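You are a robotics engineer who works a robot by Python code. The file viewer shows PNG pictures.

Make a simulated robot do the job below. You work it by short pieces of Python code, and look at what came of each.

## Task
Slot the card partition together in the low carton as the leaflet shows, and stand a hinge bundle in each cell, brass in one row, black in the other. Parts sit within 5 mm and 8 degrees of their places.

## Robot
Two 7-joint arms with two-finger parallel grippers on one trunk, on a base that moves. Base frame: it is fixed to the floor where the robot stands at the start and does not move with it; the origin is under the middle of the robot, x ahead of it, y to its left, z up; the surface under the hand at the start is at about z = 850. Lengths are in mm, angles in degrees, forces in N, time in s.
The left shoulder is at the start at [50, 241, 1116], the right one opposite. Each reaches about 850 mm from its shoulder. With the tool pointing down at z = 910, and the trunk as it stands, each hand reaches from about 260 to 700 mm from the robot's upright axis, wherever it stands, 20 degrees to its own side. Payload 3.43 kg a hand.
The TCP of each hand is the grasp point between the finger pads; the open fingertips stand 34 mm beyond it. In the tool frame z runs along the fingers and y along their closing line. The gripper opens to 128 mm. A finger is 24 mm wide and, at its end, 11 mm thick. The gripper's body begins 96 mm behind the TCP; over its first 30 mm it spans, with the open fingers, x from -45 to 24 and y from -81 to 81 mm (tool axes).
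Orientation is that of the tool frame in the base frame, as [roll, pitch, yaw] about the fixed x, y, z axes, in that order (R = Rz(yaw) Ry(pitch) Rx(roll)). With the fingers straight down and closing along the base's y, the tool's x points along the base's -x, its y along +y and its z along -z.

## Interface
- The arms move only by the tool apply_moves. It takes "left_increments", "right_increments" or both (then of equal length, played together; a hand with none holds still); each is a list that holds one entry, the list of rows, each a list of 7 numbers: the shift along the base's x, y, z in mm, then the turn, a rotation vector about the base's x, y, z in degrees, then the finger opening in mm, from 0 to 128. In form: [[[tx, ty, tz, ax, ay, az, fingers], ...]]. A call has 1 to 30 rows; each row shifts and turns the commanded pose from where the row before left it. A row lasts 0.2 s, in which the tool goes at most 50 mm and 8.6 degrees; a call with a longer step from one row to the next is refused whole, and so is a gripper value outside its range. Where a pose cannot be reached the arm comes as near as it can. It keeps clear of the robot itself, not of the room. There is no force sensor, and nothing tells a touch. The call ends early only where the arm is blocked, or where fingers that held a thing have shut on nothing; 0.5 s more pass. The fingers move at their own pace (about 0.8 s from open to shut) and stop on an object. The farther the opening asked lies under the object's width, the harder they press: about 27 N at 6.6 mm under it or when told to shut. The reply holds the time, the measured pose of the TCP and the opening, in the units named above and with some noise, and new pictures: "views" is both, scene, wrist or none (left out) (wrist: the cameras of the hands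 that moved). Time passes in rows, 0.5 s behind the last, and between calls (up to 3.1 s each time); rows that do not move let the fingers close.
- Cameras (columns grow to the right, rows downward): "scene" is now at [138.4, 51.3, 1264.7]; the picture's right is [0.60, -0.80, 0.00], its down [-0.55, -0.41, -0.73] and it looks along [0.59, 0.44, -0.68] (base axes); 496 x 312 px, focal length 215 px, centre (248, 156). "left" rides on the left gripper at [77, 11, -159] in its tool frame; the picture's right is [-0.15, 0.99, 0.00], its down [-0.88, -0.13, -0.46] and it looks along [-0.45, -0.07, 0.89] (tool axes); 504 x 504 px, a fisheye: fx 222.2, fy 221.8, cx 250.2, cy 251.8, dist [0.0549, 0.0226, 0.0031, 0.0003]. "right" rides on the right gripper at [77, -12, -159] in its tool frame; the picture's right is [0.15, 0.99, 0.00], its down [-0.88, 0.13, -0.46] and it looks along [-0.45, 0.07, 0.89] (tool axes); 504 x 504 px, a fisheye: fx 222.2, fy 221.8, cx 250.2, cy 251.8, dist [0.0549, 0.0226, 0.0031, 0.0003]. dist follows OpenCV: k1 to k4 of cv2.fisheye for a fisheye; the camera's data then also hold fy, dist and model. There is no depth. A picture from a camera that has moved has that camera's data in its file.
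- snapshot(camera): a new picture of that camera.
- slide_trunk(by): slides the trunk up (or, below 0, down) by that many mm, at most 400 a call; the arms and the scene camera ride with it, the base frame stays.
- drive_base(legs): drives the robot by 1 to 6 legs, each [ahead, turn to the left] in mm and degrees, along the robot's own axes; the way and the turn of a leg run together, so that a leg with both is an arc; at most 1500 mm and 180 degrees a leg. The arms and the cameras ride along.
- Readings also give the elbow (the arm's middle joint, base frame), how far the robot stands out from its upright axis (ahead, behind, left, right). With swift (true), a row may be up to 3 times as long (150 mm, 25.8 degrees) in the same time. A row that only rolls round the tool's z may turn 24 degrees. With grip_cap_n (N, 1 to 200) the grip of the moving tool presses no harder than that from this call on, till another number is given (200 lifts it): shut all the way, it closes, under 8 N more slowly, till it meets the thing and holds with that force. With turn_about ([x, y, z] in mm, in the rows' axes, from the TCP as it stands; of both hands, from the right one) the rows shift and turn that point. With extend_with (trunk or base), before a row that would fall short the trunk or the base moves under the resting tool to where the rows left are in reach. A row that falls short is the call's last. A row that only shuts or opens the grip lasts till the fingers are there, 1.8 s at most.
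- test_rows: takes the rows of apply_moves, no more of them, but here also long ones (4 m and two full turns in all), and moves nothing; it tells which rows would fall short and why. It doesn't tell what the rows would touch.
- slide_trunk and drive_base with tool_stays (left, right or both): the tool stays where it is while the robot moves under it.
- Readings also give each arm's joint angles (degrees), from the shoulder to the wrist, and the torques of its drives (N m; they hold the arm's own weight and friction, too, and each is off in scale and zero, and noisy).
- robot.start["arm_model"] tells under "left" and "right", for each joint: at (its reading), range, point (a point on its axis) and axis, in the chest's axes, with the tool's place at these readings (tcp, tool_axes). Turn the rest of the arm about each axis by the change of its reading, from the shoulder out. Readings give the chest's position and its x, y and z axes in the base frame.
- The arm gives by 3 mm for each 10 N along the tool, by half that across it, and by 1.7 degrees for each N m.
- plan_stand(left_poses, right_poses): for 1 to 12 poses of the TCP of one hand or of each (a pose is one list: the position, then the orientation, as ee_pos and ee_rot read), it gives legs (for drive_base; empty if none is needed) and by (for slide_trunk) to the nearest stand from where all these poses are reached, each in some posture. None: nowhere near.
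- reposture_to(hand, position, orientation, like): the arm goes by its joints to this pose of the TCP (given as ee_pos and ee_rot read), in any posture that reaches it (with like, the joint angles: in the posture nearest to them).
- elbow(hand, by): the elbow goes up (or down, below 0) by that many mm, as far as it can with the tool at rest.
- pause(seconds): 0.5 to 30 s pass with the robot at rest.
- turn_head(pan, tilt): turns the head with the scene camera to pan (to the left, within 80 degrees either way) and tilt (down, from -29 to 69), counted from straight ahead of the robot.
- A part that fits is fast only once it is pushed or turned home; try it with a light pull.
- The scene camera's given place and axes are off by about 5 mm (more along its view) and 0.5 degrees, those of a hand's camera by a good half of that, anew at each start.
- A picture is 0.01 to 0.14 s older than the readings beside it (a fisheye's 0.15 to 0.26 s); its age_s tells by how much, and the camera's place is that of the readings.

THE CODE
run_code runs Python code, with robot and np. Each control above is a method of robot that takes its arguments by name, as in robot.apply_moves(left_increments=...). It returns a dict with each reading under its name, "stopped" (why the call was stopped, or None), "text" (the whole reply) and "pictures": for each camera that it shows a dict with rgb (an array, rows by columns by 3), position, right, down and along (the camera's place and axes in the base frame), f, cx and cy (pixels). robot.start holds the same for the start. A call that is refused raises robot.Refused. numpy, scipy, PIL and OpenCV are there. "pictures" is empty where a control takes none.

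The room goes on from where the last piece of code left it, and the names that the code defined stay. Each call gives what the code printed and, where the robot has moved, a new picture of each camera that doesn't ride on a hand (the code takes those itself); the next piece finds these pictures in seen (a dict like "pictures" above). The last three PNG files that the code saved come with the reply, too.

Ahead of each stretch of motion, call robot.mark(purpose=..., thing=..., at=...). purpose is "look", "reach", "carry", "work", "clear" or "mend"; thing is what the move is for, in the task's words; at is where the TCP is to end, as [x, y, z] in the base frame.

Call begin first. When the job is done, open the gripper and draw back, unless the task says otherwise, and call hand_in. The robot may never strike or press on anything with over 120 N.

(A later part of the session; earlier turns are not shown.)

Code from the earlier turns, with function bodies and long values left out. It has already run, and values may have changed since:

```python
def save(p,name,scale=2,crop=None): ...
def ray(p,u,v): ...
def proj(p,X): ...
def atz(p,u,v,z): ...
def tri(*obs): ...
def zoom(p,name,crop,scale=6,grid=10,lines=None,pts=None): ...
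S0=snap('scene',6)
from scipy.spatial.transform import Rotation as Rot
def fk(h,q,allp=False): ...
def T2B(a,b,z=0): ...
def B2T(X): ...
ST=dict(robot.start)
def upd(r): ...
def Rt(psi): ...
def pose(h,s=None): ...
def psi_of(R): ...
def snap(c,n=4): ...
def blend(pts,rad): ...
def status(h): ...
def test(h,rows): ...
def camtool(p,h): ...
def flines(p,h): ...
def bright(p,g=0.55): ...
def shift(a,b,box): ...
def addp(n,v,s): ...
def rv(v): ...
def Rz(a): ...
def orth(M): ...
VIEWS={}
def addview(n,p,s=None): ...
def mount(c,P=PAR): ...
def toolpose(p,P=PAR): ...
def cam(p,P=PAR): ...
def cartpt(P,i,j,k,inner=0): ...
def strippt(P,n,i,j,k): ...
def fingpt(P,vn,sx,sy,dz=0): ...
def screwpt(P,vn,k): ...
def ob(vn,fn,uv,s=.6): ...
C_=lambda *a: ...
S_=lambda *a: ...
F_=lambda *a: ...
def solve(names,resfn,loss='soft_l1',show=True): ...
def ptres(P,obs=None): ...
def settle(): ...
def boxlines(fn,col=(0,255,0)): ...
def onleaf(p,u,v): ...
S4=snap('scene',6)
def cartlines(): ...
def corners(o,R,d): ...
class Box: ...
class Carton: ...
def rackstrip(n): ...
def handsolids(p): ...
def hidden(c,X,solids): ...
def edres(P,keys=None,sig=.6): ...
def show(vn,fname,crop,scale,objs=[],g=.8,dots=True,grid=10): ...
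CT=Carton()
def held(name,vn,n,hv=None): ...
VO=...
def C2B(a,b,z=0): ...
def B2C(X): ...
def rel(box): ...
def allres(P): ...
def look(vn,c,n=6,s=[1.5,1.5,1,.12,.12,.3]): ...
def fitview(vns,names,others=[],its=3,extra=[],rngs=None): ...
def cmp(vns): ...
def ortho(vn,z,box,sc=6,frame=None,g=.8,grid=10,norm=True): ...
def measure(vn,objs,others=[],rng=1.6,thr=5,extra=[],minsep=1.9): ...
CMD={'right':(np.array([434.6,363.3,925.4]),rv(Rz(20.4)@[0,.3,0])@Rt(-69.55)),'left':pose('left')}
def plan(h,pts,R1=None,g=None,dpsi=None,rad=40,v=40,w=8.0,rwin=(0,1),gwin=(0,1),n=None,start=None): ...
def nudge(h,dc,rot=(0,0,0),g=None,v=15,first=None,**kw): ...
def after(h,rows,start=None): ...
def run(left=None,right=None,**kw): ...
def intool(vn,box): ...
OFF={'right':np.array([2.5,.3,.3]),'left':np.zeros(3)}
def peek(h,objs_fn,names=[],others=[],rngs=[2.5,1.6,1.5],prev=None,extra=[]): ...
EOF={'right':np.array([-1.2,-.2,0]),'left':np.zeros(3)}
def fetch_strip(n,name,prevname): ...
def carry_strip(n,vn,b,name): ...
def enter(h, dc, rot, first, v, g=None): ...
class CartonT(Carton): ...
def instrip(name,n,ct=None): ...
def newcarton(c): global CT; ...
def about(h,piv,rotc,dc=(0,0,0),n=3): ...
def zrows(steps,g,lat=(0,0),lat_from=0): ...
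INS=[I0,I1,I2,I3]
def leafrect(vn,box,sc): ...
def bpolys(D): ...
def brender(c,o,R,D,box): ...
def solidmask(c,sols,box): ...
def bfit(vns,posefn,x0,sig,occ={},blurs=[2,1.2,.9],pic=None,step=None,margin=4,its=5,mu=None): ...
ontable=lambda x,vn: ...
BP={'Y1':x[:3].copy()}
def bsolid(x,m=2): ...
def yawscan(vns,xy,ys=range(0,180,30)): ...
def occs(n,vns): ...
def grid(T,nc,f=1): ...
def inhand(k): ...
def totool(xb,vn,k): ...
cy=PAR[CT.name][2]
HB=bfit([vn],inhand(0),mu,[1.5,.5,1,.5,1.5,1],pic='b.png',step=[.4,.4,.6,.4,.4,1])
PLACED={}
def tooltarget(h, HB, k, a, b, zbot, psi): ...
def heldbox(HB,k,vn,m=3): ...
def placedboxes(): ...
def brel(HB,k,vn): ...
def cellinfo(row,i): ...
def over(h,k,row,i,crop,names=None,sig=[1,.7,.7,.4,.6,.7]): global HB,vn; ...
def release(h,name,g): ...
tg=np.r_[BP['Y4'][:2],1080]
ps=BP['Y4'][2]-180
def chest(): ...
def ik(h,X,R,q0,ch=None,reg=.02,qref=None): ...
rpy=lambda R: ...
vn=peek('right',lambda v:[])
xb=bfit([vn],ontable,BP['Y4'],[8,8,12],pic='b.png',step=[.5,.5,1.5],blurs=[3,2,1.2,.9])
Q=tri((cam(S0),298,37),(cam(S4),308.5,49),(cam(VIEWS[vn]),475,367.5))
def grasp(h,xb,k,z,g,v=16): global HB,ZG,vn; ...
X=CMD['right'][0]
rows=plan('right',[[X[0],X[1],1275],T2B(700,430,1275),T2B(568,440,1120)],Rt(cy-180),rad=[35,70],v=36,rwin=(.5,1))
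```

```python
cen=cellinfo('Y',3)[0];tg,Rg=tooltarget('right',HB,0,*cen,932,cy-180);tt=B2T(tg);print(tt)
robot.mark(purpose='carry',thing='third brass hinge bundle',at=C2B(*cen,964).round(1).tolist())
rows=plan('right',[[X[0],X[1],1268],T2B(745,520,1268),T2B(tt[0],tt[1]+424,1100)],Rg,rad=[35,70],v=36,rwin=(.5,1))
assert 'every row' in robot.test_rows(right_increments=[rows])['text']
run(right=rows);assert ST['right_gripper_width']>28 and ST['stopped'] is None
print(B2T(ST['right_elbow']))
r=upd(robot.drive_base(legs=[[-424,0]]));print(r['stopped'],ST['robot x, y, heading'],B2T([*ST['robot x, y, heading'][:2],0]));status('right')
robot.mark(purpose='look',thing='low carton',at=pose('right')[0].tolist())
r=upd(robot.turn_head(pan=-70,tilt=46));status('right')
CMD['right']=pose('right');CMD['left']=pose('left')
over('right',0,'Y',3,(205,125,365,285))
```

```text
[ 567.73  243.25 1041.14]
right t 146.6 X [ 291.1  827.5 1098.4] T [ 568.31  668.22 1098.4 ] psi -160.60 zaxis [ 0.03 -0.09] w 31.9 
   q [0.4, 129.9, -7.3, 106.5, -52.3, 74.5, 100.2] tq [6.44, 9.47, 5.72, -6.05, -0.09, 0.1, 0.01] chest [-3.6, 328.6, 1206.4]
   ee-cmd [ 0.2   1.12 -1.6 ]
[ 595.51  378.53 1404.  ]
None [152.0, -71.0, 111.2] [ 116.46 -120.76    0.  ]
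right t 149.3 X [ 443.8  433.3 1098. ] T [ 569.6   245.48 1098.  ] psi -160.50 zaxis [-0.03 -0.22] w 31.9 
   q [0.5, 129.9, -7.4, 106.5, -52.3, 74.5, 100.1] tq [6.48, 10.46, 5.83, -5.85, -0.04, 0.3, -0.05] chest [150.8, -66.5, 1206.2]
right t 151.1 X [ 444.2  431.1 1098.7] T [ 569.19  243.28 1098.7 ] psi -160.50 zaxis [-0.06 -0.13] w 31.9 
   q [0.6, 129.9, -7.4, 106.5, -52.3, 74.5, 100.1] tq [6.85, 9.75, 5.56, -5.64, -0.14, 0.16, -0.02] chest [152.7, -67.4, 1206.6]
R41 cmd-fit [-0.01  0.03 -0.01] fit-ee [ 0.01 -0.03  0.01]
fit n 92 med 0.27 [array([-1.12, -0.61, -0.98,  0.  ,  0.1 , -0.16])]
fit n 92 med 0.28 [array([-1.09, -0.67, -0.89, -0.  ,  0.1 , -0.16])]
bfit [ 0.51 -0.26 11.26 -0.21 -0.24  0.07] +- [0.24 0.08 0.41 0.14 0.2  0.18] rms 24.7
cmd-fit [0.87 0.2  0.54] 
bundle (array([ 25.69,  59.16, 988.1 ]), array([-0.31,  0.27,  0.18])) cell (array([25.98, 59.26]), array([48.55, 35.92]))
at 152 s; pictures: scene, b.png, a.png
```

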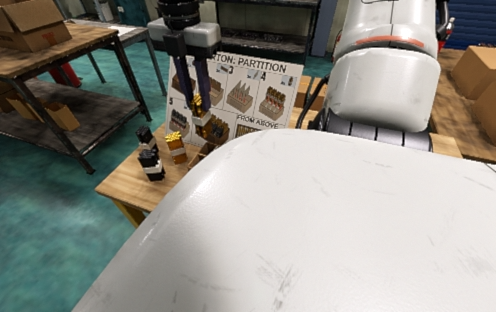

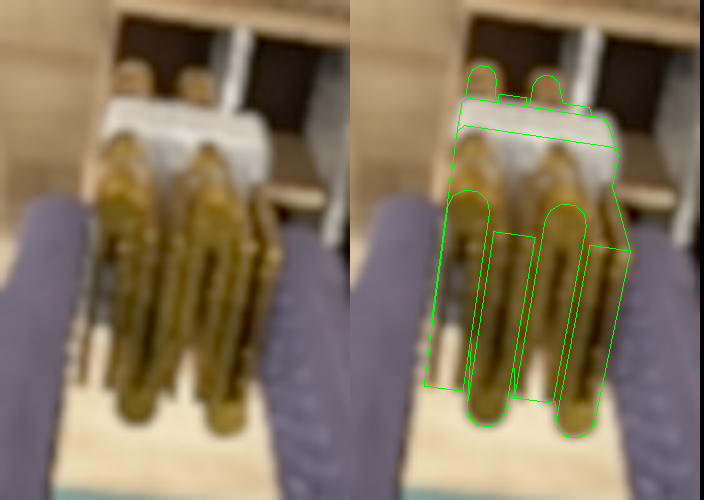

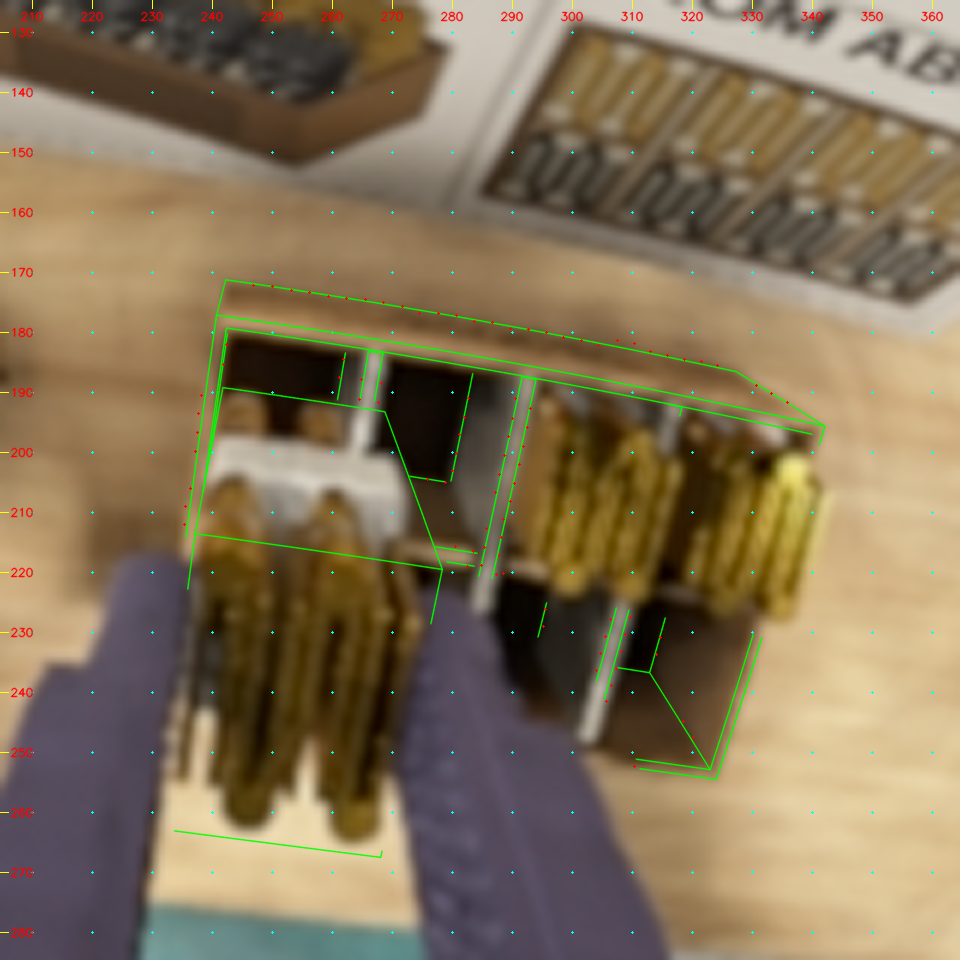

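```python
OFF['right']=np.array([.9,.2,.5]);EOF['right']=np.array([-.5,-.2,-.3])
robot.mark(purpose='carry',thing='third brass hinge bundle',at=C2B(*cen,964).round(1).tolist())
run(right=nudge('right',[.3,.1,-57],rot=[0,0,-.15],v=20))
over('right',0,'Y',3,(205,135,385,285))
```

```text
right t 153.5 X [ 444.9  434.  1040.8] T [ 570.88  245.74 1040.8 ] psi -160.50 zaxis [-0.06 -0.13] w 31.9 
   q [-4.4, 127.0, -9.9, 109.7, -57.4, 66.3, 102.6] tq [6.98, 9.8, 5.56, -5.08, -0.08, 0.21, -0.04] chest [152.7, -67.3, 1206.6]
   ee-cmd [ 0.45  2.71 -0.9 ]
R42 cmd-fit [ 0.74 -0.58  0.76] fit-ee [-1.29 -2.03  0.04]
fit n 126 med 0.26 [array([-0.54,  0.22, -0.35,  0.05,  0.04, -0.24])]
fit n 130 med 0.27 [array([-0.53,  0.28, -0.22,  0.04,  0.04, -0.22])]
bfit [ 0.2  -0.13 11.73 -0.38 -0.04  0.07] +- [0.26 0.09 0.44 0.15 0.21 0.2 ] rms 15.6
cmd-fit [ 1.54 -1.19  0.86] 
bundle (array([ 25.98,  60.27, 930.31]), array([-0.53,  0.  ,  0.18])) cell (array([25.97, 59.26]), array([48.57, 35.93]))
at 154 s; pictures: scene, b.png, a.png
```

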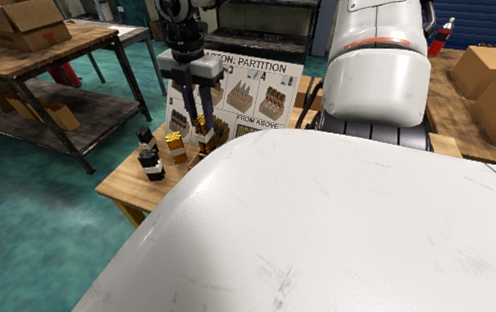

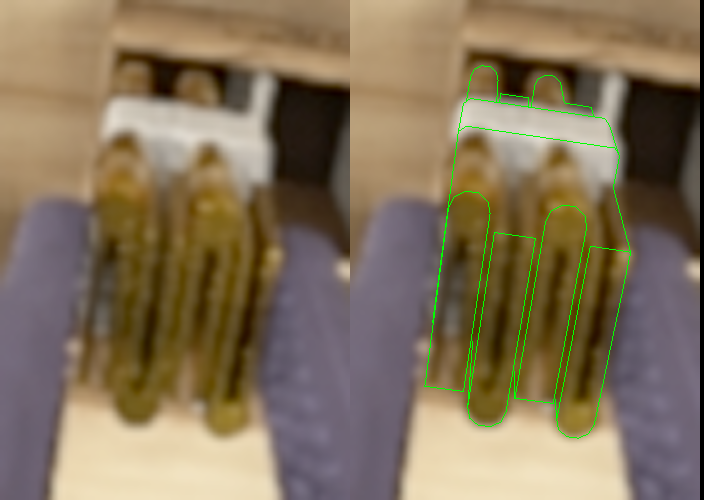

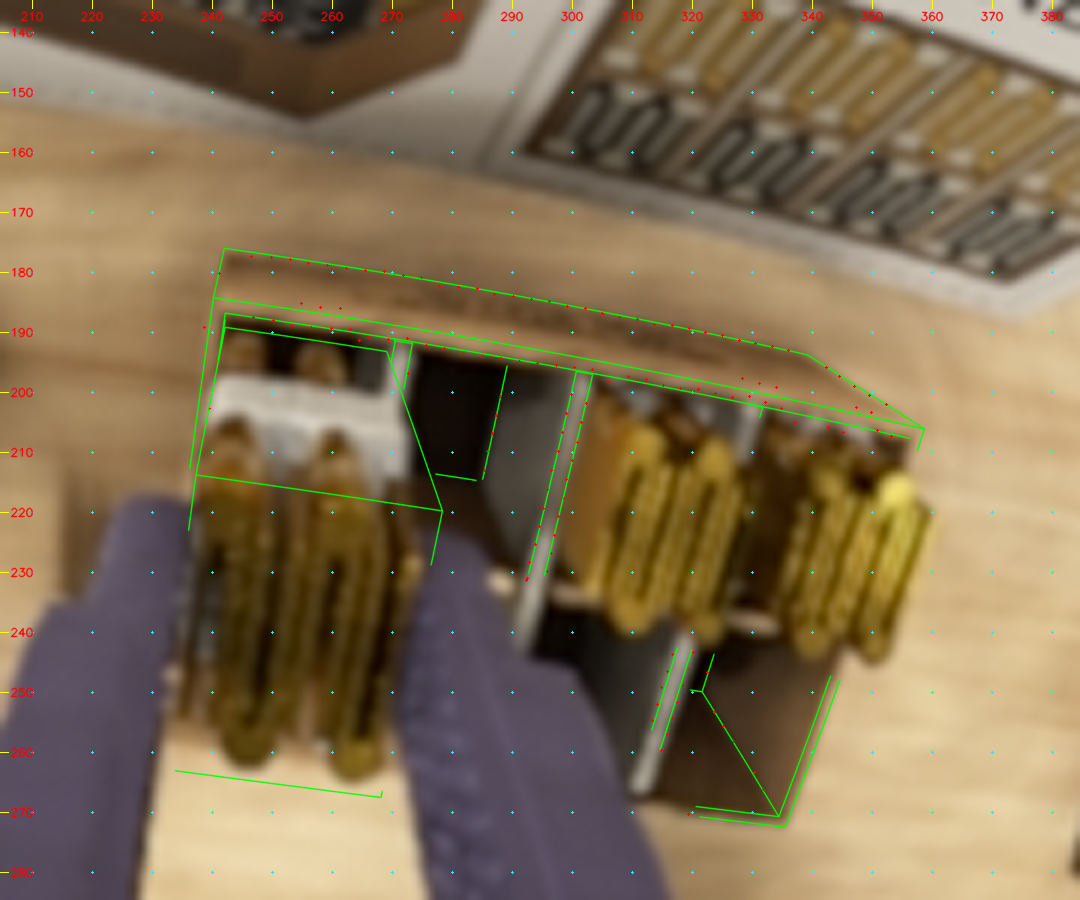

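```python
TS=[.5,.3,.3,.1,.6,.5]
def err(k,row,i):
    o,r_=brel(HB,k,vn);return o[:2]-cellinfo(row,i)[0],r_,o[2]
OFF['right']=np.array([1.3,-.6,.7])
run(right=nudge('right',[0,-.9,-2.5],rot=[0,0,-.1],n=2))
over('right',0,'Y',3,(205,135,385,285),names=[],sig=TS)
e,r_,zb=err(0,'Y',3)
if abs(e[0])<1.1 and abs(e[1])<.75:
    run(right=zrows([1.5,2,2,2.5,2],0));over('right',0,'Y',3,(205,135,385,285),names=[],sig=TS)
```

```text
right t 154.7 X [ 445.1  432.6 1039.5] T [ 570.57  244.36 1039.5 ] psi -160.50 zaxis [-0.06 -0.13] w 31.9 
   q [-4.3, 127.0, -10.2, 110.2, -57.7, 66.0, 102.9] tq [6.68, 9.89, 5.75, -4.87, -0.18, 0.07, 0.01] chest [152.7, -67.3, 1206.6]
   ee-cmd [0.35 2.16 0.3 ]
R43 cmd-fit [ 0.62 -1.18  0.61] fit-ee [-0.97 -0.98 -1.01]
fit n 127 med 0.26 [array([-2.62, -1.96, -0.1 , -0.05,  0.11, -0.31])]
bfit [ 0.16 -0.1  11.84 -0.37 -0.   -0.04] +- [0.18 0.07 0.26 0.08 0.18 0.18] rms 15.3
cmd-fit [ 2.14 -0.19  0.95] 
bundle (array([ 25.18,  58.69, 927.61]), array([-0.48, -0.08,  0.24])) cell (array([25.97, 59.26]), array([48.57, 35.93]))
right t 156.5 X [ 444.1  431.9 1029.4] T [ 569.38  244.06 1029.4 ] psi -160.50 zaxis [-0.06 -0.13] w 31.9 
   q [-5.3, 126.5, -10.5, 110.5, -58.5, 64.6, 103.3] tq [6.74, 9.76, 5.81, -5.09, -0.2, 0.1, -0.01] chest [152.8, -67.4, 1206.6]
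   ee-cmd [-0.65  1.46  0.2 ]
R44 cmd-fit [ 1.34 -0.57  0.32] fit-ee [-0.79 -0.99 -0.72]
fit n 134 med 0.29 [array([-0.67,  0.28, -0.59,  0.04, -0.03, -0.28])]
bfit [ 0.01 -0.05 11.69 -0.39  0.2  -0.2 ] +- [0.19 0.08 0.26 0.08 0.2  0.19] rms 14.6
cmd-fit [ 2.17 -0.6   0.26] 
bundle (array([ 25.43,  58.95, 918.46]), array([-0.53, -0.25,  0.38])) cell (array([25.97, 59.26]), array([48.57, 35.93]))
at 157 s; pictures: scene, b.png, a.png
```

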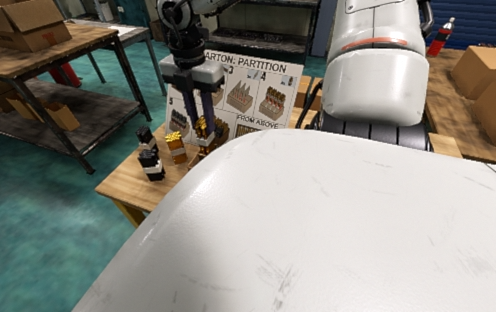

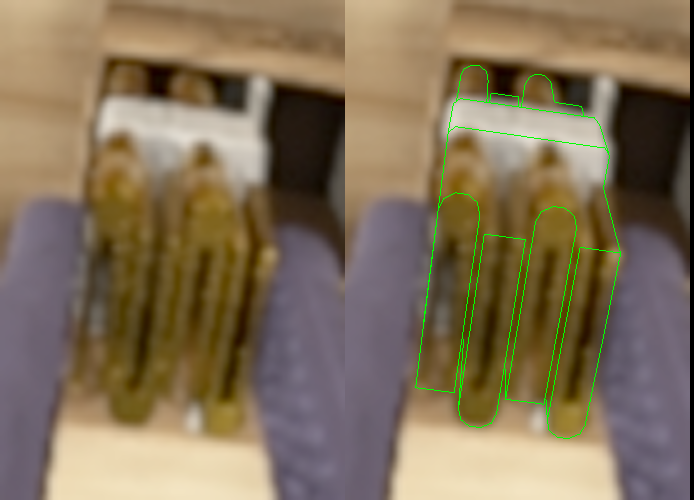

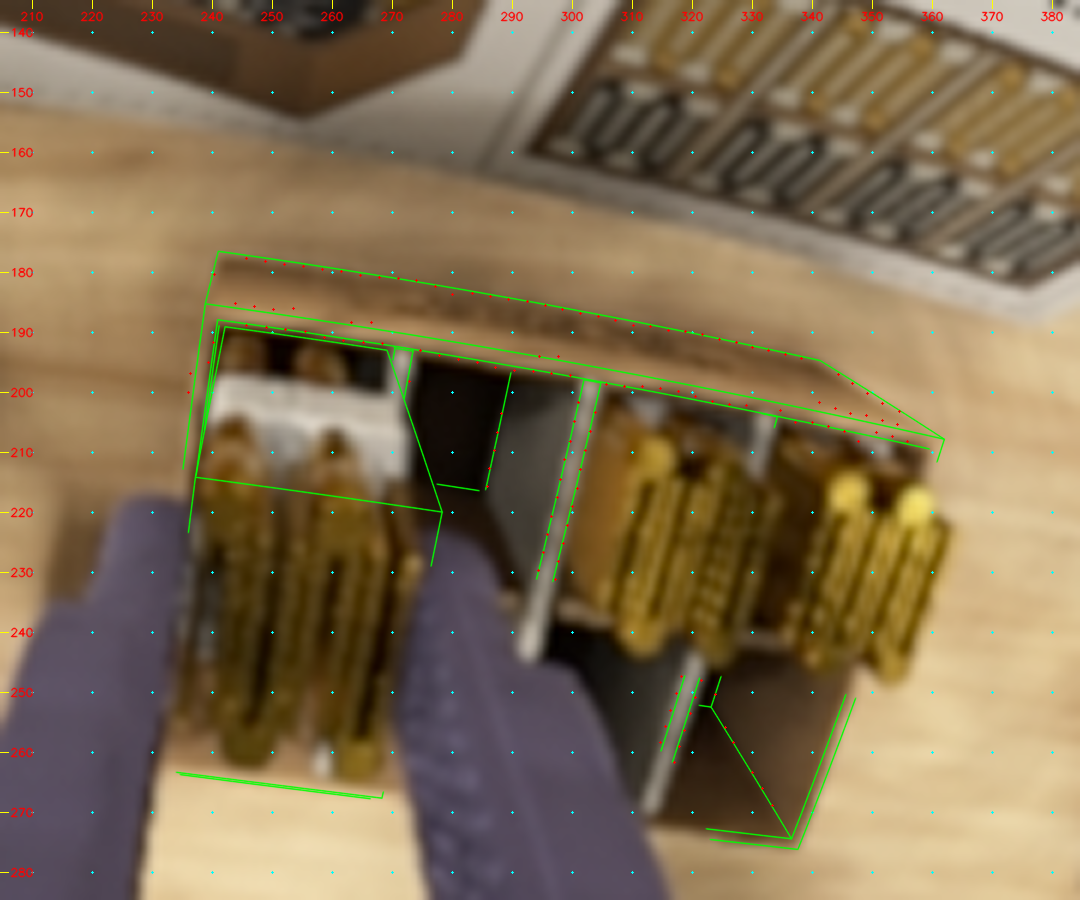

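```python
def setdown(k,lat,dz):
    global vn
    t0=np.array(ST['right_joint torques']);run(right=nudge('right',[lat[0],lat[1],dz],v=10,first=4))
    vn=peek('right',lambda v:[]);VO[vn]=[CT]+INS;fitview([vn],[],[heldbox(HB,k,vn)]+placedboxes());o,r_=brel(HB,k,vn)
    dt=np.array(ST['right_joint torques'])-t0;print('set',o,r_,'cmd-fit',CMD['right'][0]-toolpose(VIEWS[vn])[0],'dtq',dt);return o,dt
OFF['right']=np.array([1.9,-.6,.6])
o,dt=setdown(0,(.6,0),-64.8)
assert o[2]<856 and dt[1]<-1.2
PLACED['Y4']=[o[0],o[1],0]
release('right','third brass hinge bundle',44)
def goto_bundle(n,k,ps,name,g,via=[],zt=1030,zh=1005,rad=None,dpsi=None):
    global vn
    X=CMD['right'][0];tg=np.r_[BP[n][:2],zh]+OFF['right']
    rows=plan('right',[[X[0],X[1],zt]]+via+[[tg[0],tg[1],zt],tg],Rt(ps),g=g,dpsi=dpsi,rad=[28]+[70]*len(via)+[22],v=34,rwin=(rad or .25,.95),gwin=(.3,.7))
    t=robot.test_rows(right_increments=[rows])['text'];assert 'every row' in t,t
    robot.mark(purpose='reach',thing=name,at=[*BP[n][:2].round(1).tolist(),961]);run(right=rows)
    vn=peek('right',lambda v:[]);xb=bfit([vn],ontable,BP[n],[4,4,8],pic='b.png',step=[.4,.4,1]);print(totool(xb,vn,k));save(VIEWS[vn],'a.png',2);return xb
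xb=goto_bundle('Y1',90,BP['Y1'][2]-90,'fourth brass hinge bundle',60)
```

```text
right t 159.0 X [444.5 432.6 964.6] T [570.01 244.57 964.6 ] psi -160.50 zaxis [-0.06 -0.13] w 31.9 
   q [-14.7, 123.3, -10.7, 111.4, -65.0, 55.7, 106.5] tq [6.6, 9.11, 5.04, -3.87, -0.13, 0.01, -0.01] chest [152.7, -67.5, 1206.6]
   ee-cmd [-0.81  1.96  0.2 ]
R45 cmd-fit [ 1.62 -1.19  0.66] fit-ee [-0.81 -0.78 -0.86]
fit n 195 med 0.25 [array([-1.41, -1.83, -0.2 ,  0.01, -0.11, -0.3 ])]
set [ 25.96  59.17 852.68] [-0.46 -0.42  0.41] cmd-fit [ 2.58 -0.55  1.24] dtq [ 0.14  0.18 -0.81  1.57  0.02 -0.08  0.01]
Traceback (most recent call last):
  File "code74", line 9, in <module>
    assert o[2]<856 and dt[1]<-1.2
           ^^^^^^^^^^^^^^^^^^^^^^^
AssertionError
at 160 s; pictures: scene
```

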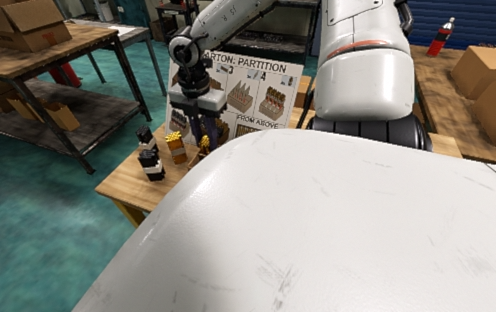

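```python
PLACED['Y4']=[o[0],o[1],0]
release('right','third brass hinge bundle',44)
def goto_bundle(n,k,ps,name,g,via=[],zt=1030,zh=1005,r0=.25,dpsi=None,zg=961):
    global vn
    X=CMD['right'][0];tg=np.r_[BP[n][:2],zh]+OFF['right']
    rows=plan('right',[[X[0],X[1],zt]]+via+[[tg[0],tg[1],zt],tg],Rt(ps),g=g,dpsi=dpsi,rad=[28]+[70]*len(via)+[22],v=34,rwin=(r0,.95),gwin=(.3,.7))
    t=robot.test_rows(right_increments=[rows])['text'];assert 'every row' in t,t
    robot.mark(purpose='reach',thing=name,at=[*BP[n][:2].round(1).tolist(),zg]);run(right=rows)
    vn=peek('right',lambda v:[]);xb=bfit([vn],ontable,BP[n],[4,4,8],pic='b.png',step=[.4,.4,1]);print(totool(xb,vn,k));save(VIEWS[vn],'a.png',2);return xb
xb=goto_bundle('Y1',90,BP['Y1'][2]-90,'fourth brass hinge bundle',60)
```

```text
right t 160.3 X [444.4 431.2 965.4] T [569.41 243.3  965.4 ] psi -160.50 zaxis [-0.09 -0.03] w 43.8 
   q [-14.7, 123.4, -10.7, 111.6, -65.0, 55.5, 106.8] tq [5.35, 8.23, 3.89, -3.4, -0.08, 0.23, -0.07] chest [152.4, -67.9, 1206.6]
   ee-cmd [-0.91  0.56  1.  ]
right t 162.8 X [ 398.5  524.  1006.1] T [ 559.82  346.39 1006.1 ] psi -113.70 zaxis [0.17 0.14] w 58.6 
   q [-37.2, 128.4, 16.4, 89.5, -57.4, 66.4, 55.7] tq [9.82, 6.04, 3.87, -3.79, -0.22, 0.03, 0.02] chest [152.5, -67.8, 1206.6]
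   ee-cmd [-1.94 -0.27  0.5 ]
R46 cmd-fit [ 1.86 -0.38  0.1 ] fit-ee [-0.63  0.35 -0.6 ]
bfit [398.65 525.48 -24.35] +- [0.08 0.05 0.16] rms 12.9
[ 0.46 -0.28 55.48  0.01 -0.34  0.54]
at 163 s; pictures: scene, b.png, a.png
```

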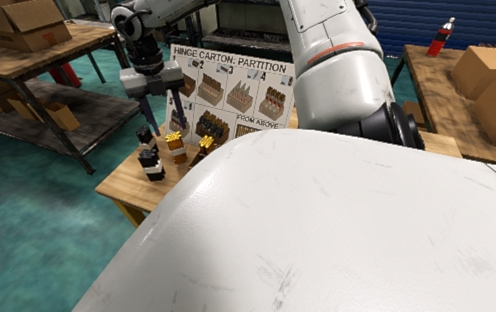

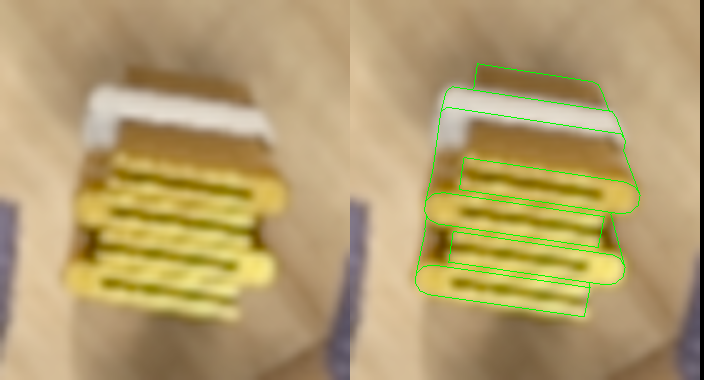

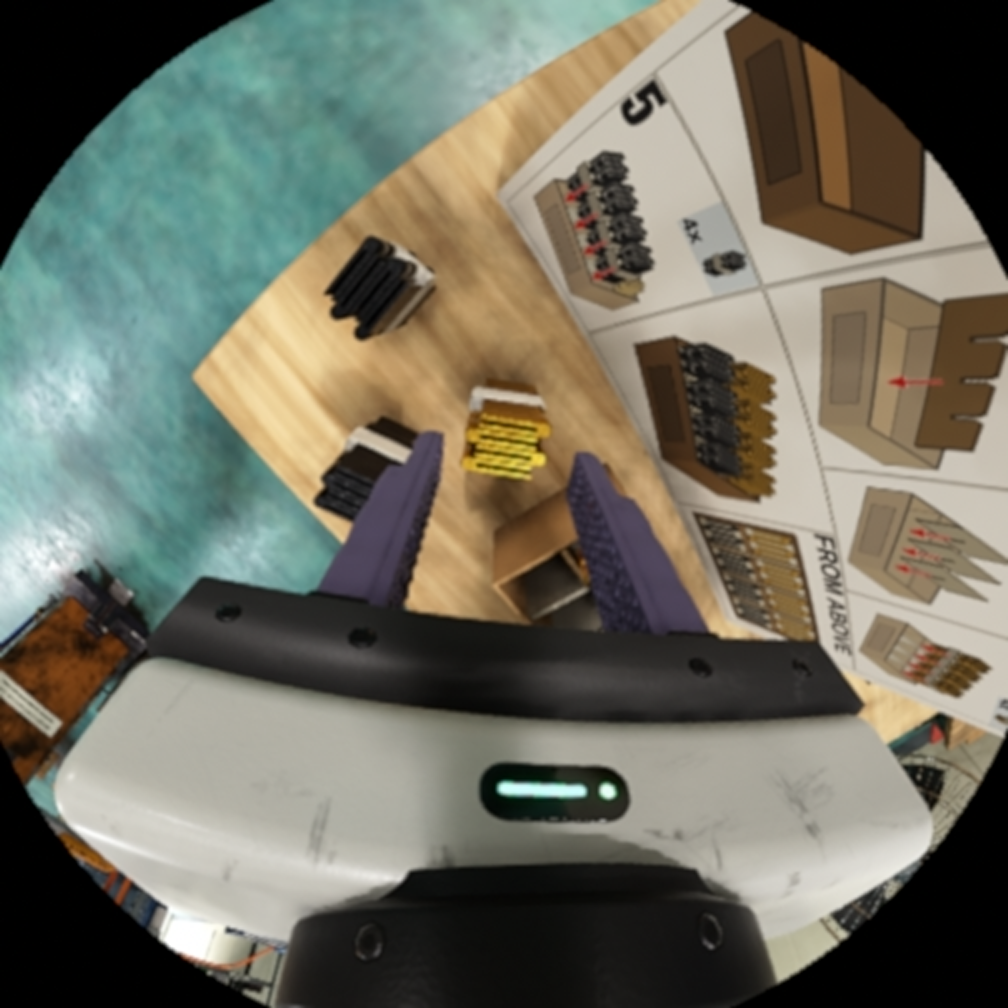

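```python
BP['K2']=bfit([vn],ontable,BP['K2'],[4,4,8],step=[.4,.4,1])
grasp('right',xb,90,961,56)
def carry(k,row,i,psi,name,via=[],zb=932,r0=.3,dpsi=None,zend=964):
    X=CMD['right'][0];cen=cellinfo(row,i)[0];tg,Rg=tooltarget('right',HB,k,*cen,zb,psi);zt=tg[2]-zb+992
    robot.mark(purpose='carry',thing=name,at=C2B(*cen,zend).round(1).tolist())
    rows=plan('right',[[X[0],X[1],zt]]+[[v[0],v[1],zt] for v in via]+[[tg[0],tg[1],zt],tg+[0,0,24]],Rg,dpsi=dpsi,rad=[25]+[80]*len(via)+[16],v=34,rwin=(r0,.93))+zrows([9,8,5,2],0)
    t=robot.test_rows(right_increments=[rows])['text'];assert 'every row' in t,t
    run(right=rows)
carry(90,'Y',2,cy-90,'fourth brass hinge bundle')
over('right',90,'Y',2,(170,135,330,280))
```

```text
bfit [356.91 619.99  30.66] +- [0.06 0.05 0.16] rms 10.5
right t 164.7 X [401.6 525.  962.4] T [563.07 346.21 962.4 ] psi -114.30 zaxis [0.26 0.1 ] w 55.3 
   q [-43.2, 128.4, 16.1, 89.5, -58.5, 60.2, 56.7] tq [9.22, 6.27, 4.02, -4.03, -0.1, 0.07, -0.01] chest [152.5, -67.8, 1206.6]
   ee-cmd [ 1.09 -0.1   1.3 ]
R47 cmd-fit [ 1.09 -0.09 -0.01] fit-ee [-2.08  0.09 -1.3 ]
bfit [399.   524.55 -24.33] +- [0.06 0.03 0.12] rms 13.9
in tool [-0.8  -0.15 11.08  0.16 -0.21 -0.  ]
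right t 166.4 X [401.4 525.2 962.5] T [562.95 346.47 962.5 ] psi -114.30 zaxis [0.26 0.1 ] w 43.8 
   q [-43.2, 128.4, 16.1, 89.5, -58.5, 60.2, 56.7] tq [9.67, 5.97, 3.94, -3.78, -0.14, 0.11, -0.02] chest [152.5, -67.8, 1206.6]
   ee-cmd [0.89 0.1  1.4 ]
right t 169.7 X [ 458.4  396.3 1042.2] T [ 569.97  205.7  1042.2 ] psi -71.20 zaxis [-0.03  0.09] w 43.8 
   q [24.4, 107.1, -21.1, 117.4, -74.4, 86.4, 22.8] tq [4.78, 9.93, 6.75, -3.11, -0.12, 0.11, -0.06] chest [152.8, -67.3, 1206.8]
   ee-cmd [ 0.28  2.28 -0.28]
R48 cmd-fit [ 1.45 -1.21  0.62] fit-ee [-1.83 -1.07 -0.53]
fit n 174 med 0.3 [array([-0.44, -0.89, -0.46, -0.03,  0.02, -0.23])]
fit n 174 med 0.3 [array([-0.43, -0.94, -0.29, -0.03,  0.01, -0.2 ])]
bfit [-0.98 -0.35 11.31 -0.42 -0.6  -0.33] +- [0.09 0.06 0.19 0.18 0.07 0.12] rms 16.8
cmd-fit [ 2.11 -1.22  0.88] 
bundle (array([ 26.39,  20.  , 931.5 ]), array([-0.39, -0.45, -0.16])) cell (array([25.92, 20.06]), array([48.67, 35.73]))
at 170 s; pictures: scene, b.png, a.png
```

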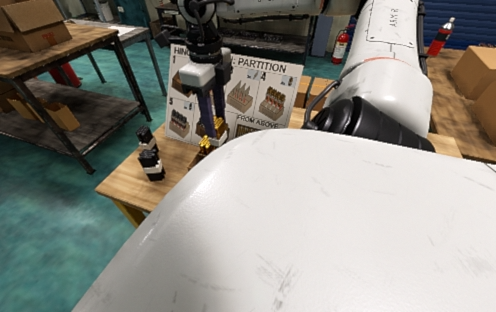

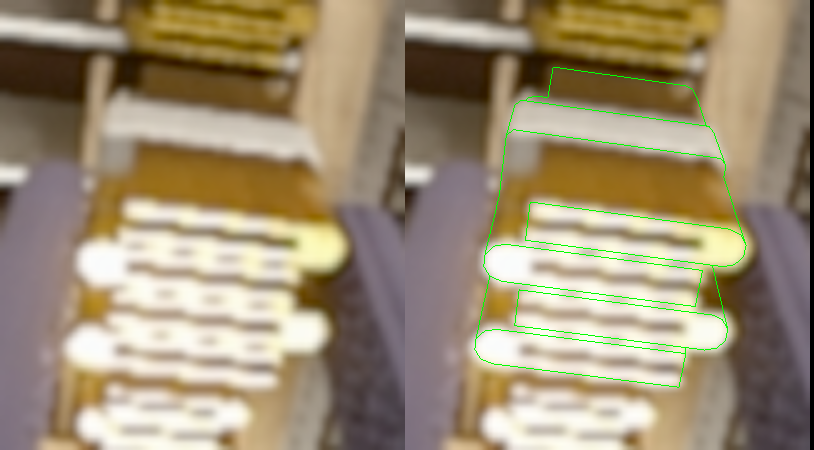

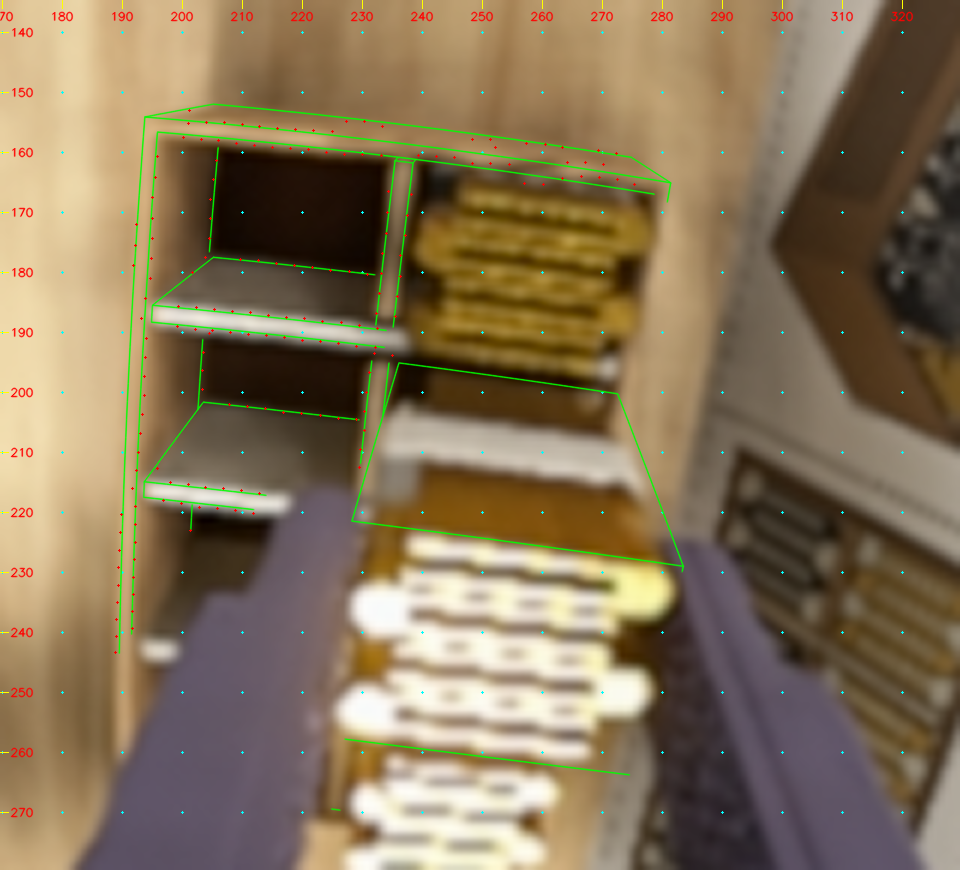

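```python
OFF['right']=np.array([2.1,-.9,.8])
run(right=zrows([2,3,2,1.5,1.5,2,1.5],0));over('right',90,'Y',2,(170,135,330,280),names=[],sig=TS)
```

```text
right t 171.8 X [ 456.3  396.4 1028.8] T [ 568.05  206.55 1028.8 ] psi -71.20 zaxis [-0.03  0.09] w 43.8 
   q [24.1, 106.7, -23.3, 117.9, -75.8, 84.2, 23.0] tq [4.82, 9.77, 6.78, -2.99, -0.11, 0.09, -0.04] chest [152.8, -67.4, 1206.8]
   ee-cmd [-1.82  2.38 -0.18]
R49 cmd-fit [ 1.72 -1.46  0.59] fit-ee [ 0.11 -0.91 -0.5 ]
fit n 195 med 0.25 [array([-1.8 , -1.3 , -1.56,  0.  ,  0.04, -0.28])]
bfit [-1.04 -0.32 11.45 -0.43 -0.6  -0.37] +- [0.08 0.06 0.17 0.09 0.07 0.1 ] rms 17.2
cmd-fit [ 1.94 -1.17  1.62] 
bundle (array([ 26.59,  19.87, 917.12]), array([-0.37, -0.46, -0.28])) cell (array([25.92, 20.06]), array([48.67, 35.73]))
at 172 s; pictures: scene, b.png, a.png
```

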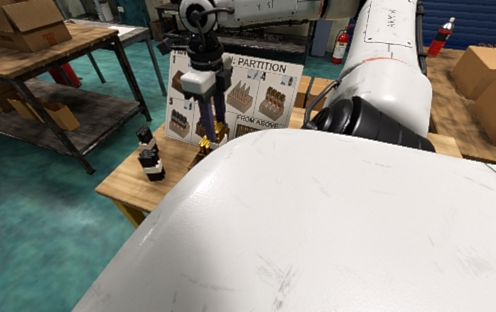

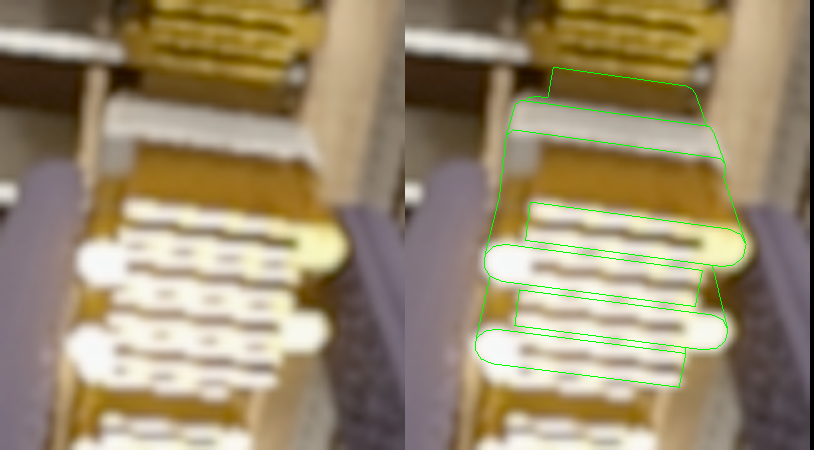

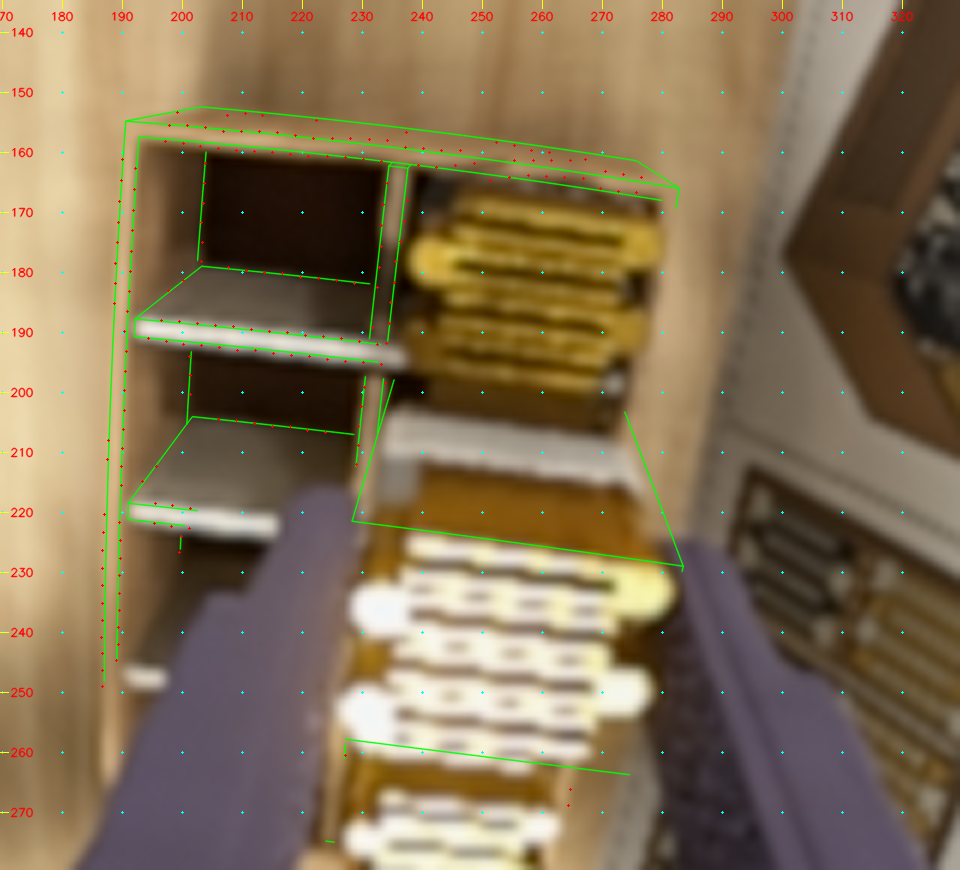

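```python
o,dt=setdown(90,(0,.3),-64.2);assert o[2]<855.5
save(VIEWS[vn],'c.png',2)
PLACED['Y1']=[o[0],o[1],0]
release('right','fourth brass hinge bundle',56)
xb=goto_bundle('K4',0,BP['K4'][2]-180,'first black hinge bundle',52,via=[T2B(615,-40,1035)],zt=1035,r0=.12)
```

```text
right t 174.6 X [457.8 396.5 965.2] T [569.49 206.1  965.2 ] psi -71.20 zaxis [-0.03  0.09] w 43.8 
   q [20.9, 104.3, -30.9, 119.0, -82.8, 75.3, 24.3] tq [5.55, 10.67, 6.75, -1.97, -0.04, 0.19, -0.03] chest [152.7, -67.4, 1206.9]
   ee-cmd [-0.23  2.19  0.42]
R50 cmd-fit [ 1.58 -1.38  0.17] fit-ee [-1.35 -0.81 -0.78]
fit n 197 med 0.22 [array([ 0.17, -1.68, -1.17,  0.02, -0.01, -0.22])]
set [ 27.32  19.4  854.29] [-0.36 -0.48 -0.14] cmd-fit [ 1.02 -0.64  0.25] dtq [ 0.44  0.58 -0.12  1.    0.01  0.02  0.  ]
right t 175.8 X [458.9 395.4 966.5] T [570.12 204.68 966.5 ] psi -70.90 zaxis [-0.    0.32] w 55.8 
   q [21.0, 104.6, -31.2, 119.3, -82.7, 75.0, 24.1] tq [3.58, 9.02, 4.89, -1.93, -0.05, 0.18, -0.04] chest [152.5, -67.8, 1206.9]
   ee-cmd [0.87 1.09 1.72]
Traceback (most recent call last):
  File "code78", line 6, in <module>
    xb=goto_bundle('K4',0,BP['K4'][2]-180,'first black hinge bundle',52,via=[T2B(615,-40,1035)],zt=1035,r0=.12)
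  File "code75", line 8, in goto_bundle
    t=robot.test_rows(right_increments=[rows])['text'];assert 'every row' in t,t
                                                              ^^^^^^^^^^^^^^^^
AssertionError: right hand would fall short: row 12, 13 (row 12: joint 2, 6 at its end (1 is at the shoulder); short by 21.0 mm and 4.0 degrees; another posture of the arm reaches the last pose; with extend_with the robot looks for a place from which the rows are in reach)
at 176 s; pictures: scene, c.png
```

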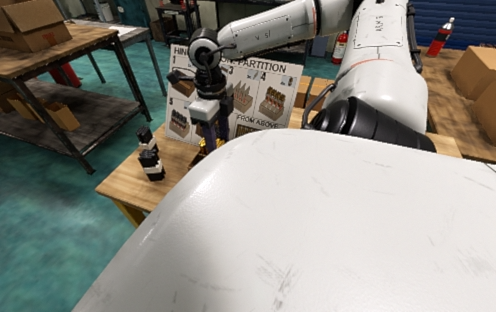

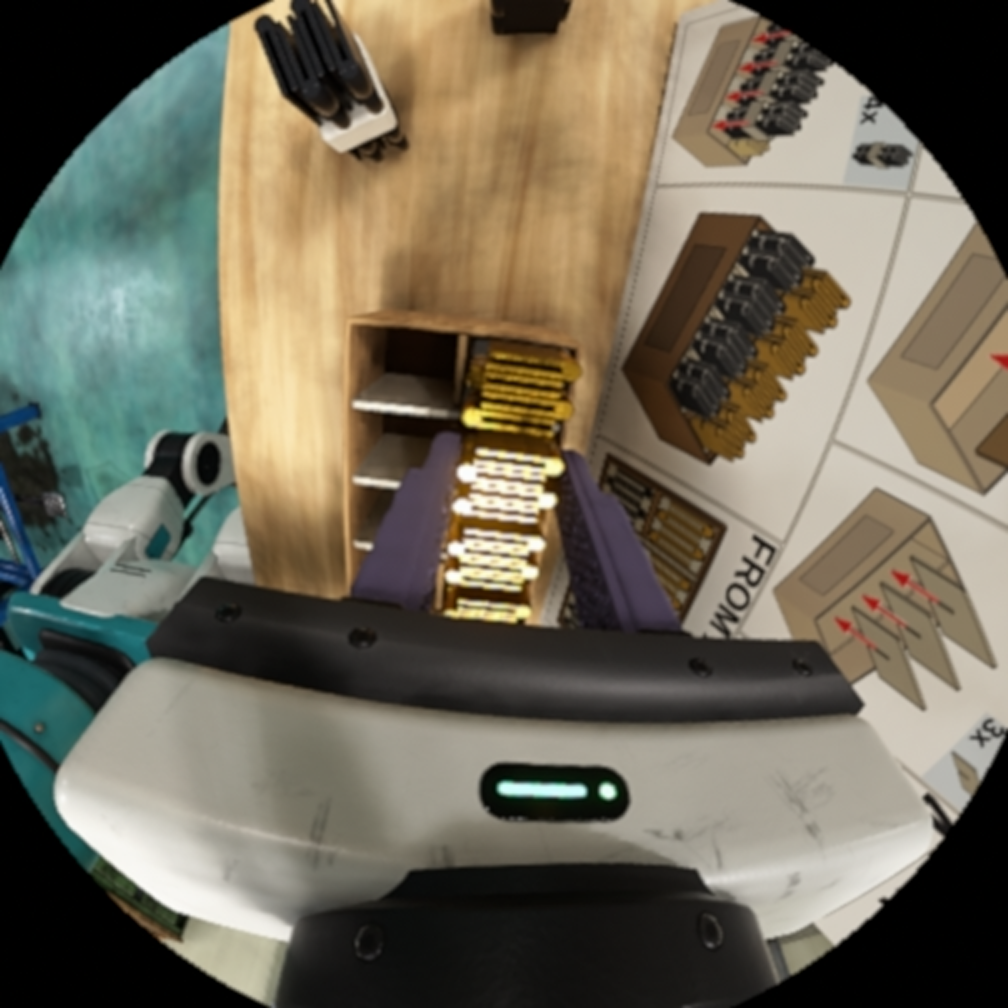

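```python
run(right=plan('right',[CMD['right'][0]+[0,0,70]],v=30))
robot.mark(purpose='reach',thing='first black hinge bundle',at=[*BP['K4'][:2].round(1).tolist(),961])
def drive(d):
    c0,R0c=chest();r=upd(robot.drive_base(legs=[[d,0]]));print(r['stopped'],r['text'].split('\n')[-1],ST['robot x, y, heading']);upd(robot.pause(seconds=1));c1,R1c=chest()
    dh=np.degrees(np.arctan2(R1c[1,0],R1c[0,0])-np.arctan2(R0c[1,0],R0c[0,0]))
    for h in ['right','left']: CMD[h]=(c1+Rz(dh)@(CMD[h][0]-c0),Rz(dh)@CMD[h][1])
    status('right');print('ee-cmd',pose('right')[0]-CMD['right'][0],psi_of(CMD['right'][1]))
drive(-130)
xb=goto_bundle('K4',0,BP['K4'][2]-180,'first black hinge bundle',52,via=[T2B(620,-40,1035)],zt=1035,r0=0)
```

```text
right t 177.0 X [ 457.9  393.7 1037.6] T [ 568.58  203.45 1037.6 ] psi -70.90 zaxis [-0.    0.32] w 55.8 
   q [24.5, 107.6, -22.7, 118.0, -74.7, 84.8, 22.5] tq [2.95, 8.43, 5.31, -2.73, -0.16, 0.2, -0.02] chest [152.5, -67.9, 1206.8]
   ee-cmd [-0.13 -0.61  2.82]
None head pan, tilt: [-69.9, 46.0] [200.3, -194.0, 111.3]
right t 179.8 X [ 506.9  271.3 1035.6] T [ 570.46   71.62 1035.6 ] psi -71.10 zaxis [0.03 0.22] w 55.8 
   q [24.3, 107.4, -22.5, 117.8, -74.8, 84.9, 22.5] tq [3.3, 8.83, 5.02, -2.44, -0.11, 0.12, -0.03] chest [198.7, -190.7, 1207.1]
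ee-cmd [1.1  0.84 0.52] -71.11071262340856
right t 183.6 X [ 850.   133.  1005.3] T [ 841.21 -180.45 1005.3 ] psi -177.70 zaxis [-0.1 -0.1] w 52.8 
   q [42.2, 132.2, -83.5, 82.8, -52.9, 66.4, 53.3] tq [-4.26, 10.54, 3.78, -4.07, -0.2, 0.03, 0.04] chest [198.7, -190.7, 1207.2]
   ee-cmd [ 1.92  3.26 -0.5 ]
R51 cmd-fit [ 0.26 -1.58  0.48] fit-ee [-2.17 -1.58 -0.18]
bfit [846.52 132.05   2.33] +- [0.09 0.06 0.2 ] rms 24.2
[-1.29 -0.96 55.3   0.19 -0.02 -0.02]
at 184 s; pictures: scene, b.png, a.png
```

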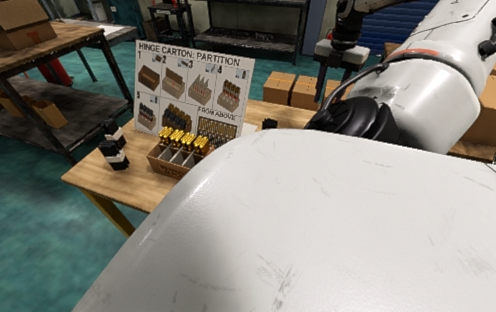

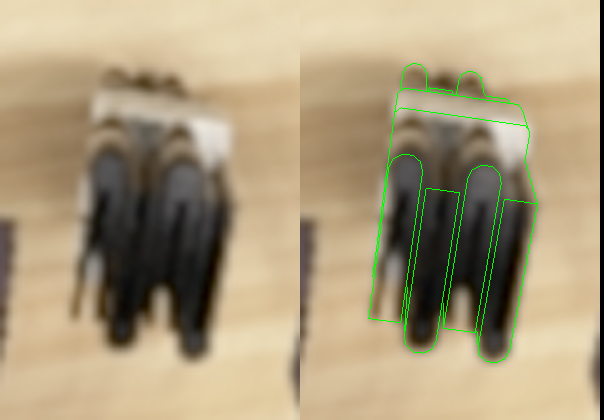

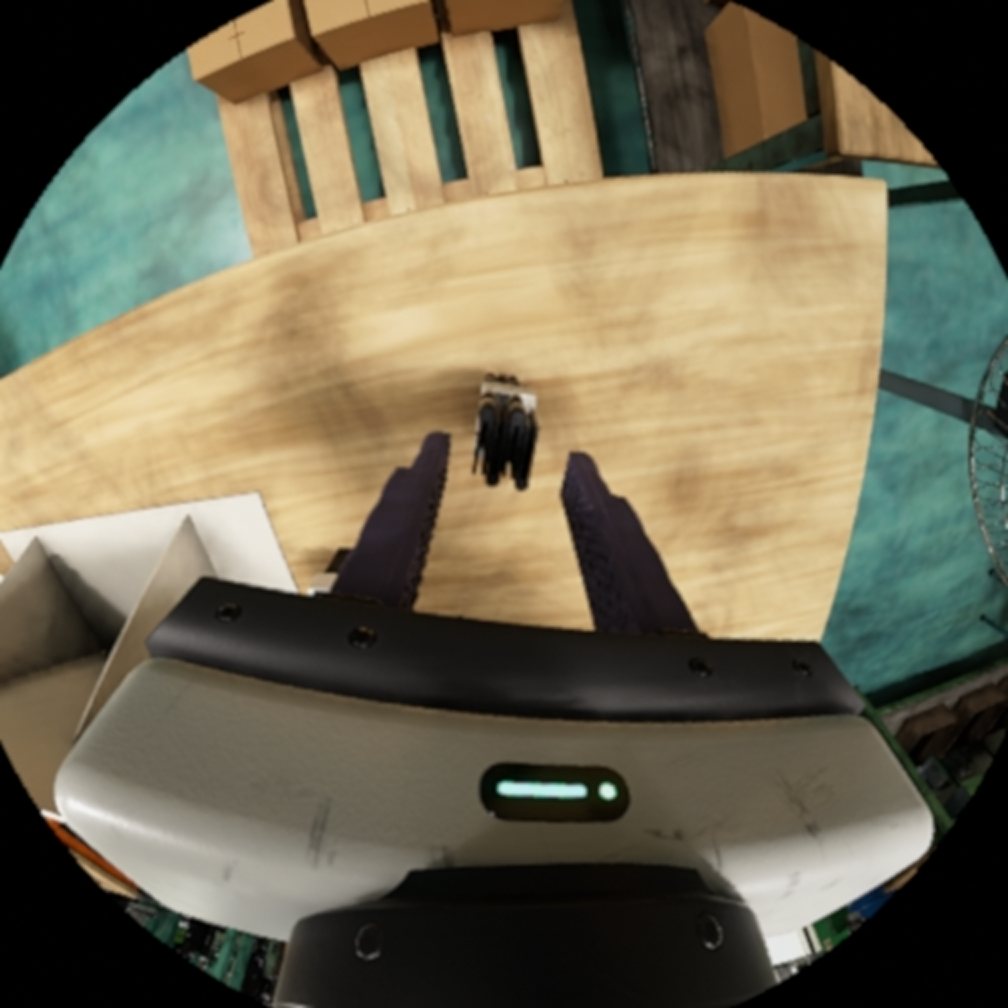

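```python
grasp('right',xb,0,961,46)
OFF['right']=np.array([1.0,-1.3,.7])
carry(0,'K',2,cy-180,'first black hinge bundle',via=[T2B(640,-30)],r0=.2)
over('right',0,'K',2,(185,125,365,285))
```

```text
right t 185.4 X [848.4 132.3 962.8] T [ 839.46 -180.53  962.8 ] psi -177.70 zaxis [-0.09 -0.2 ] w 45.8 
   q [44.7, 128.6, -88.7, 83.4, -55.0, 61.2, 54.6] tq [-4.03, 10.16, 3.74, -3.85, -0.13, 0.06, -0.01] chest [198.7, -190.8, 1207.3]
   ee-cmd [1.62 1.83 1.32]
R52 cmd-fit [ 0.38 -1.46 -0.14] fit-ee [-2.   -0.27 -1.29]
bfit [846.94 131.51   2.63] +- [0.06 0.04 0.14] rms 26.4
in tool [ 0.53  0.39 11.59  0.23  0.03 -0.35]
right t 187.0 X [848.5 131.8 963. ] T [ 839.38 -181.03  963.  ] psi -177.80 zaxis [ 0.02 -0.4 ] w 31.7 
   q [44.6, 128.6, -88.7, 83.4, -55.0, 61.3, 54.6] tq [-3.49, 10.18, 4.41, -4.33, -0.15, -0.34, -0.01] chest [198.6, -190.9, 1207.3]
   ee-cmd [1.72 1.33 1.52]
right t 193.1 X [ 409.1  377.1 1043.9] T [ 517.07  205.44 1043.9 ] psi -160.90 zaxis [ 0.22 -0.03] w 31.7 
   q [-32.1, 131.3, 18.8, 95.5, -55.8, 69.6, 109.8] tq [11.72, 7.32, 5.86, -4.98, -0.1, 0.21, 0.02] chest [198.9, -190.5, 1207.4]
   ee-cmd [1.17 1.78 0.81]
R53 cmd-fit [ 0.36 -1.65 -0.13] fit-ee [-1.44 -0.03 -0.78]
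fit n 176 med 0.26 [array([-1.56, -2.21, -2.13,  0.02, -0.01, -0.26])]
fit n 176 med 0.23 [array([-1.61, -2.16, -2.09,  0.02, -0.01, -0.26])]
bfit [ 1.22 -0.23 11.81  0.02 -1.1   0.7 ] +- [0.25 0.08 0.42 0.15 0.21 0.18] rms 26.9
cmd-fit [ 1.44 -0.95  0.47] 
bundle (array([-27.36,  19.89, 932.03]), array([-0.11,  0.91, -1.04])) cell (array([-26.1 ,  20.07]), array([48.3, 35.8]))
at 194 s; pictures: scene, b.png, a.png
```

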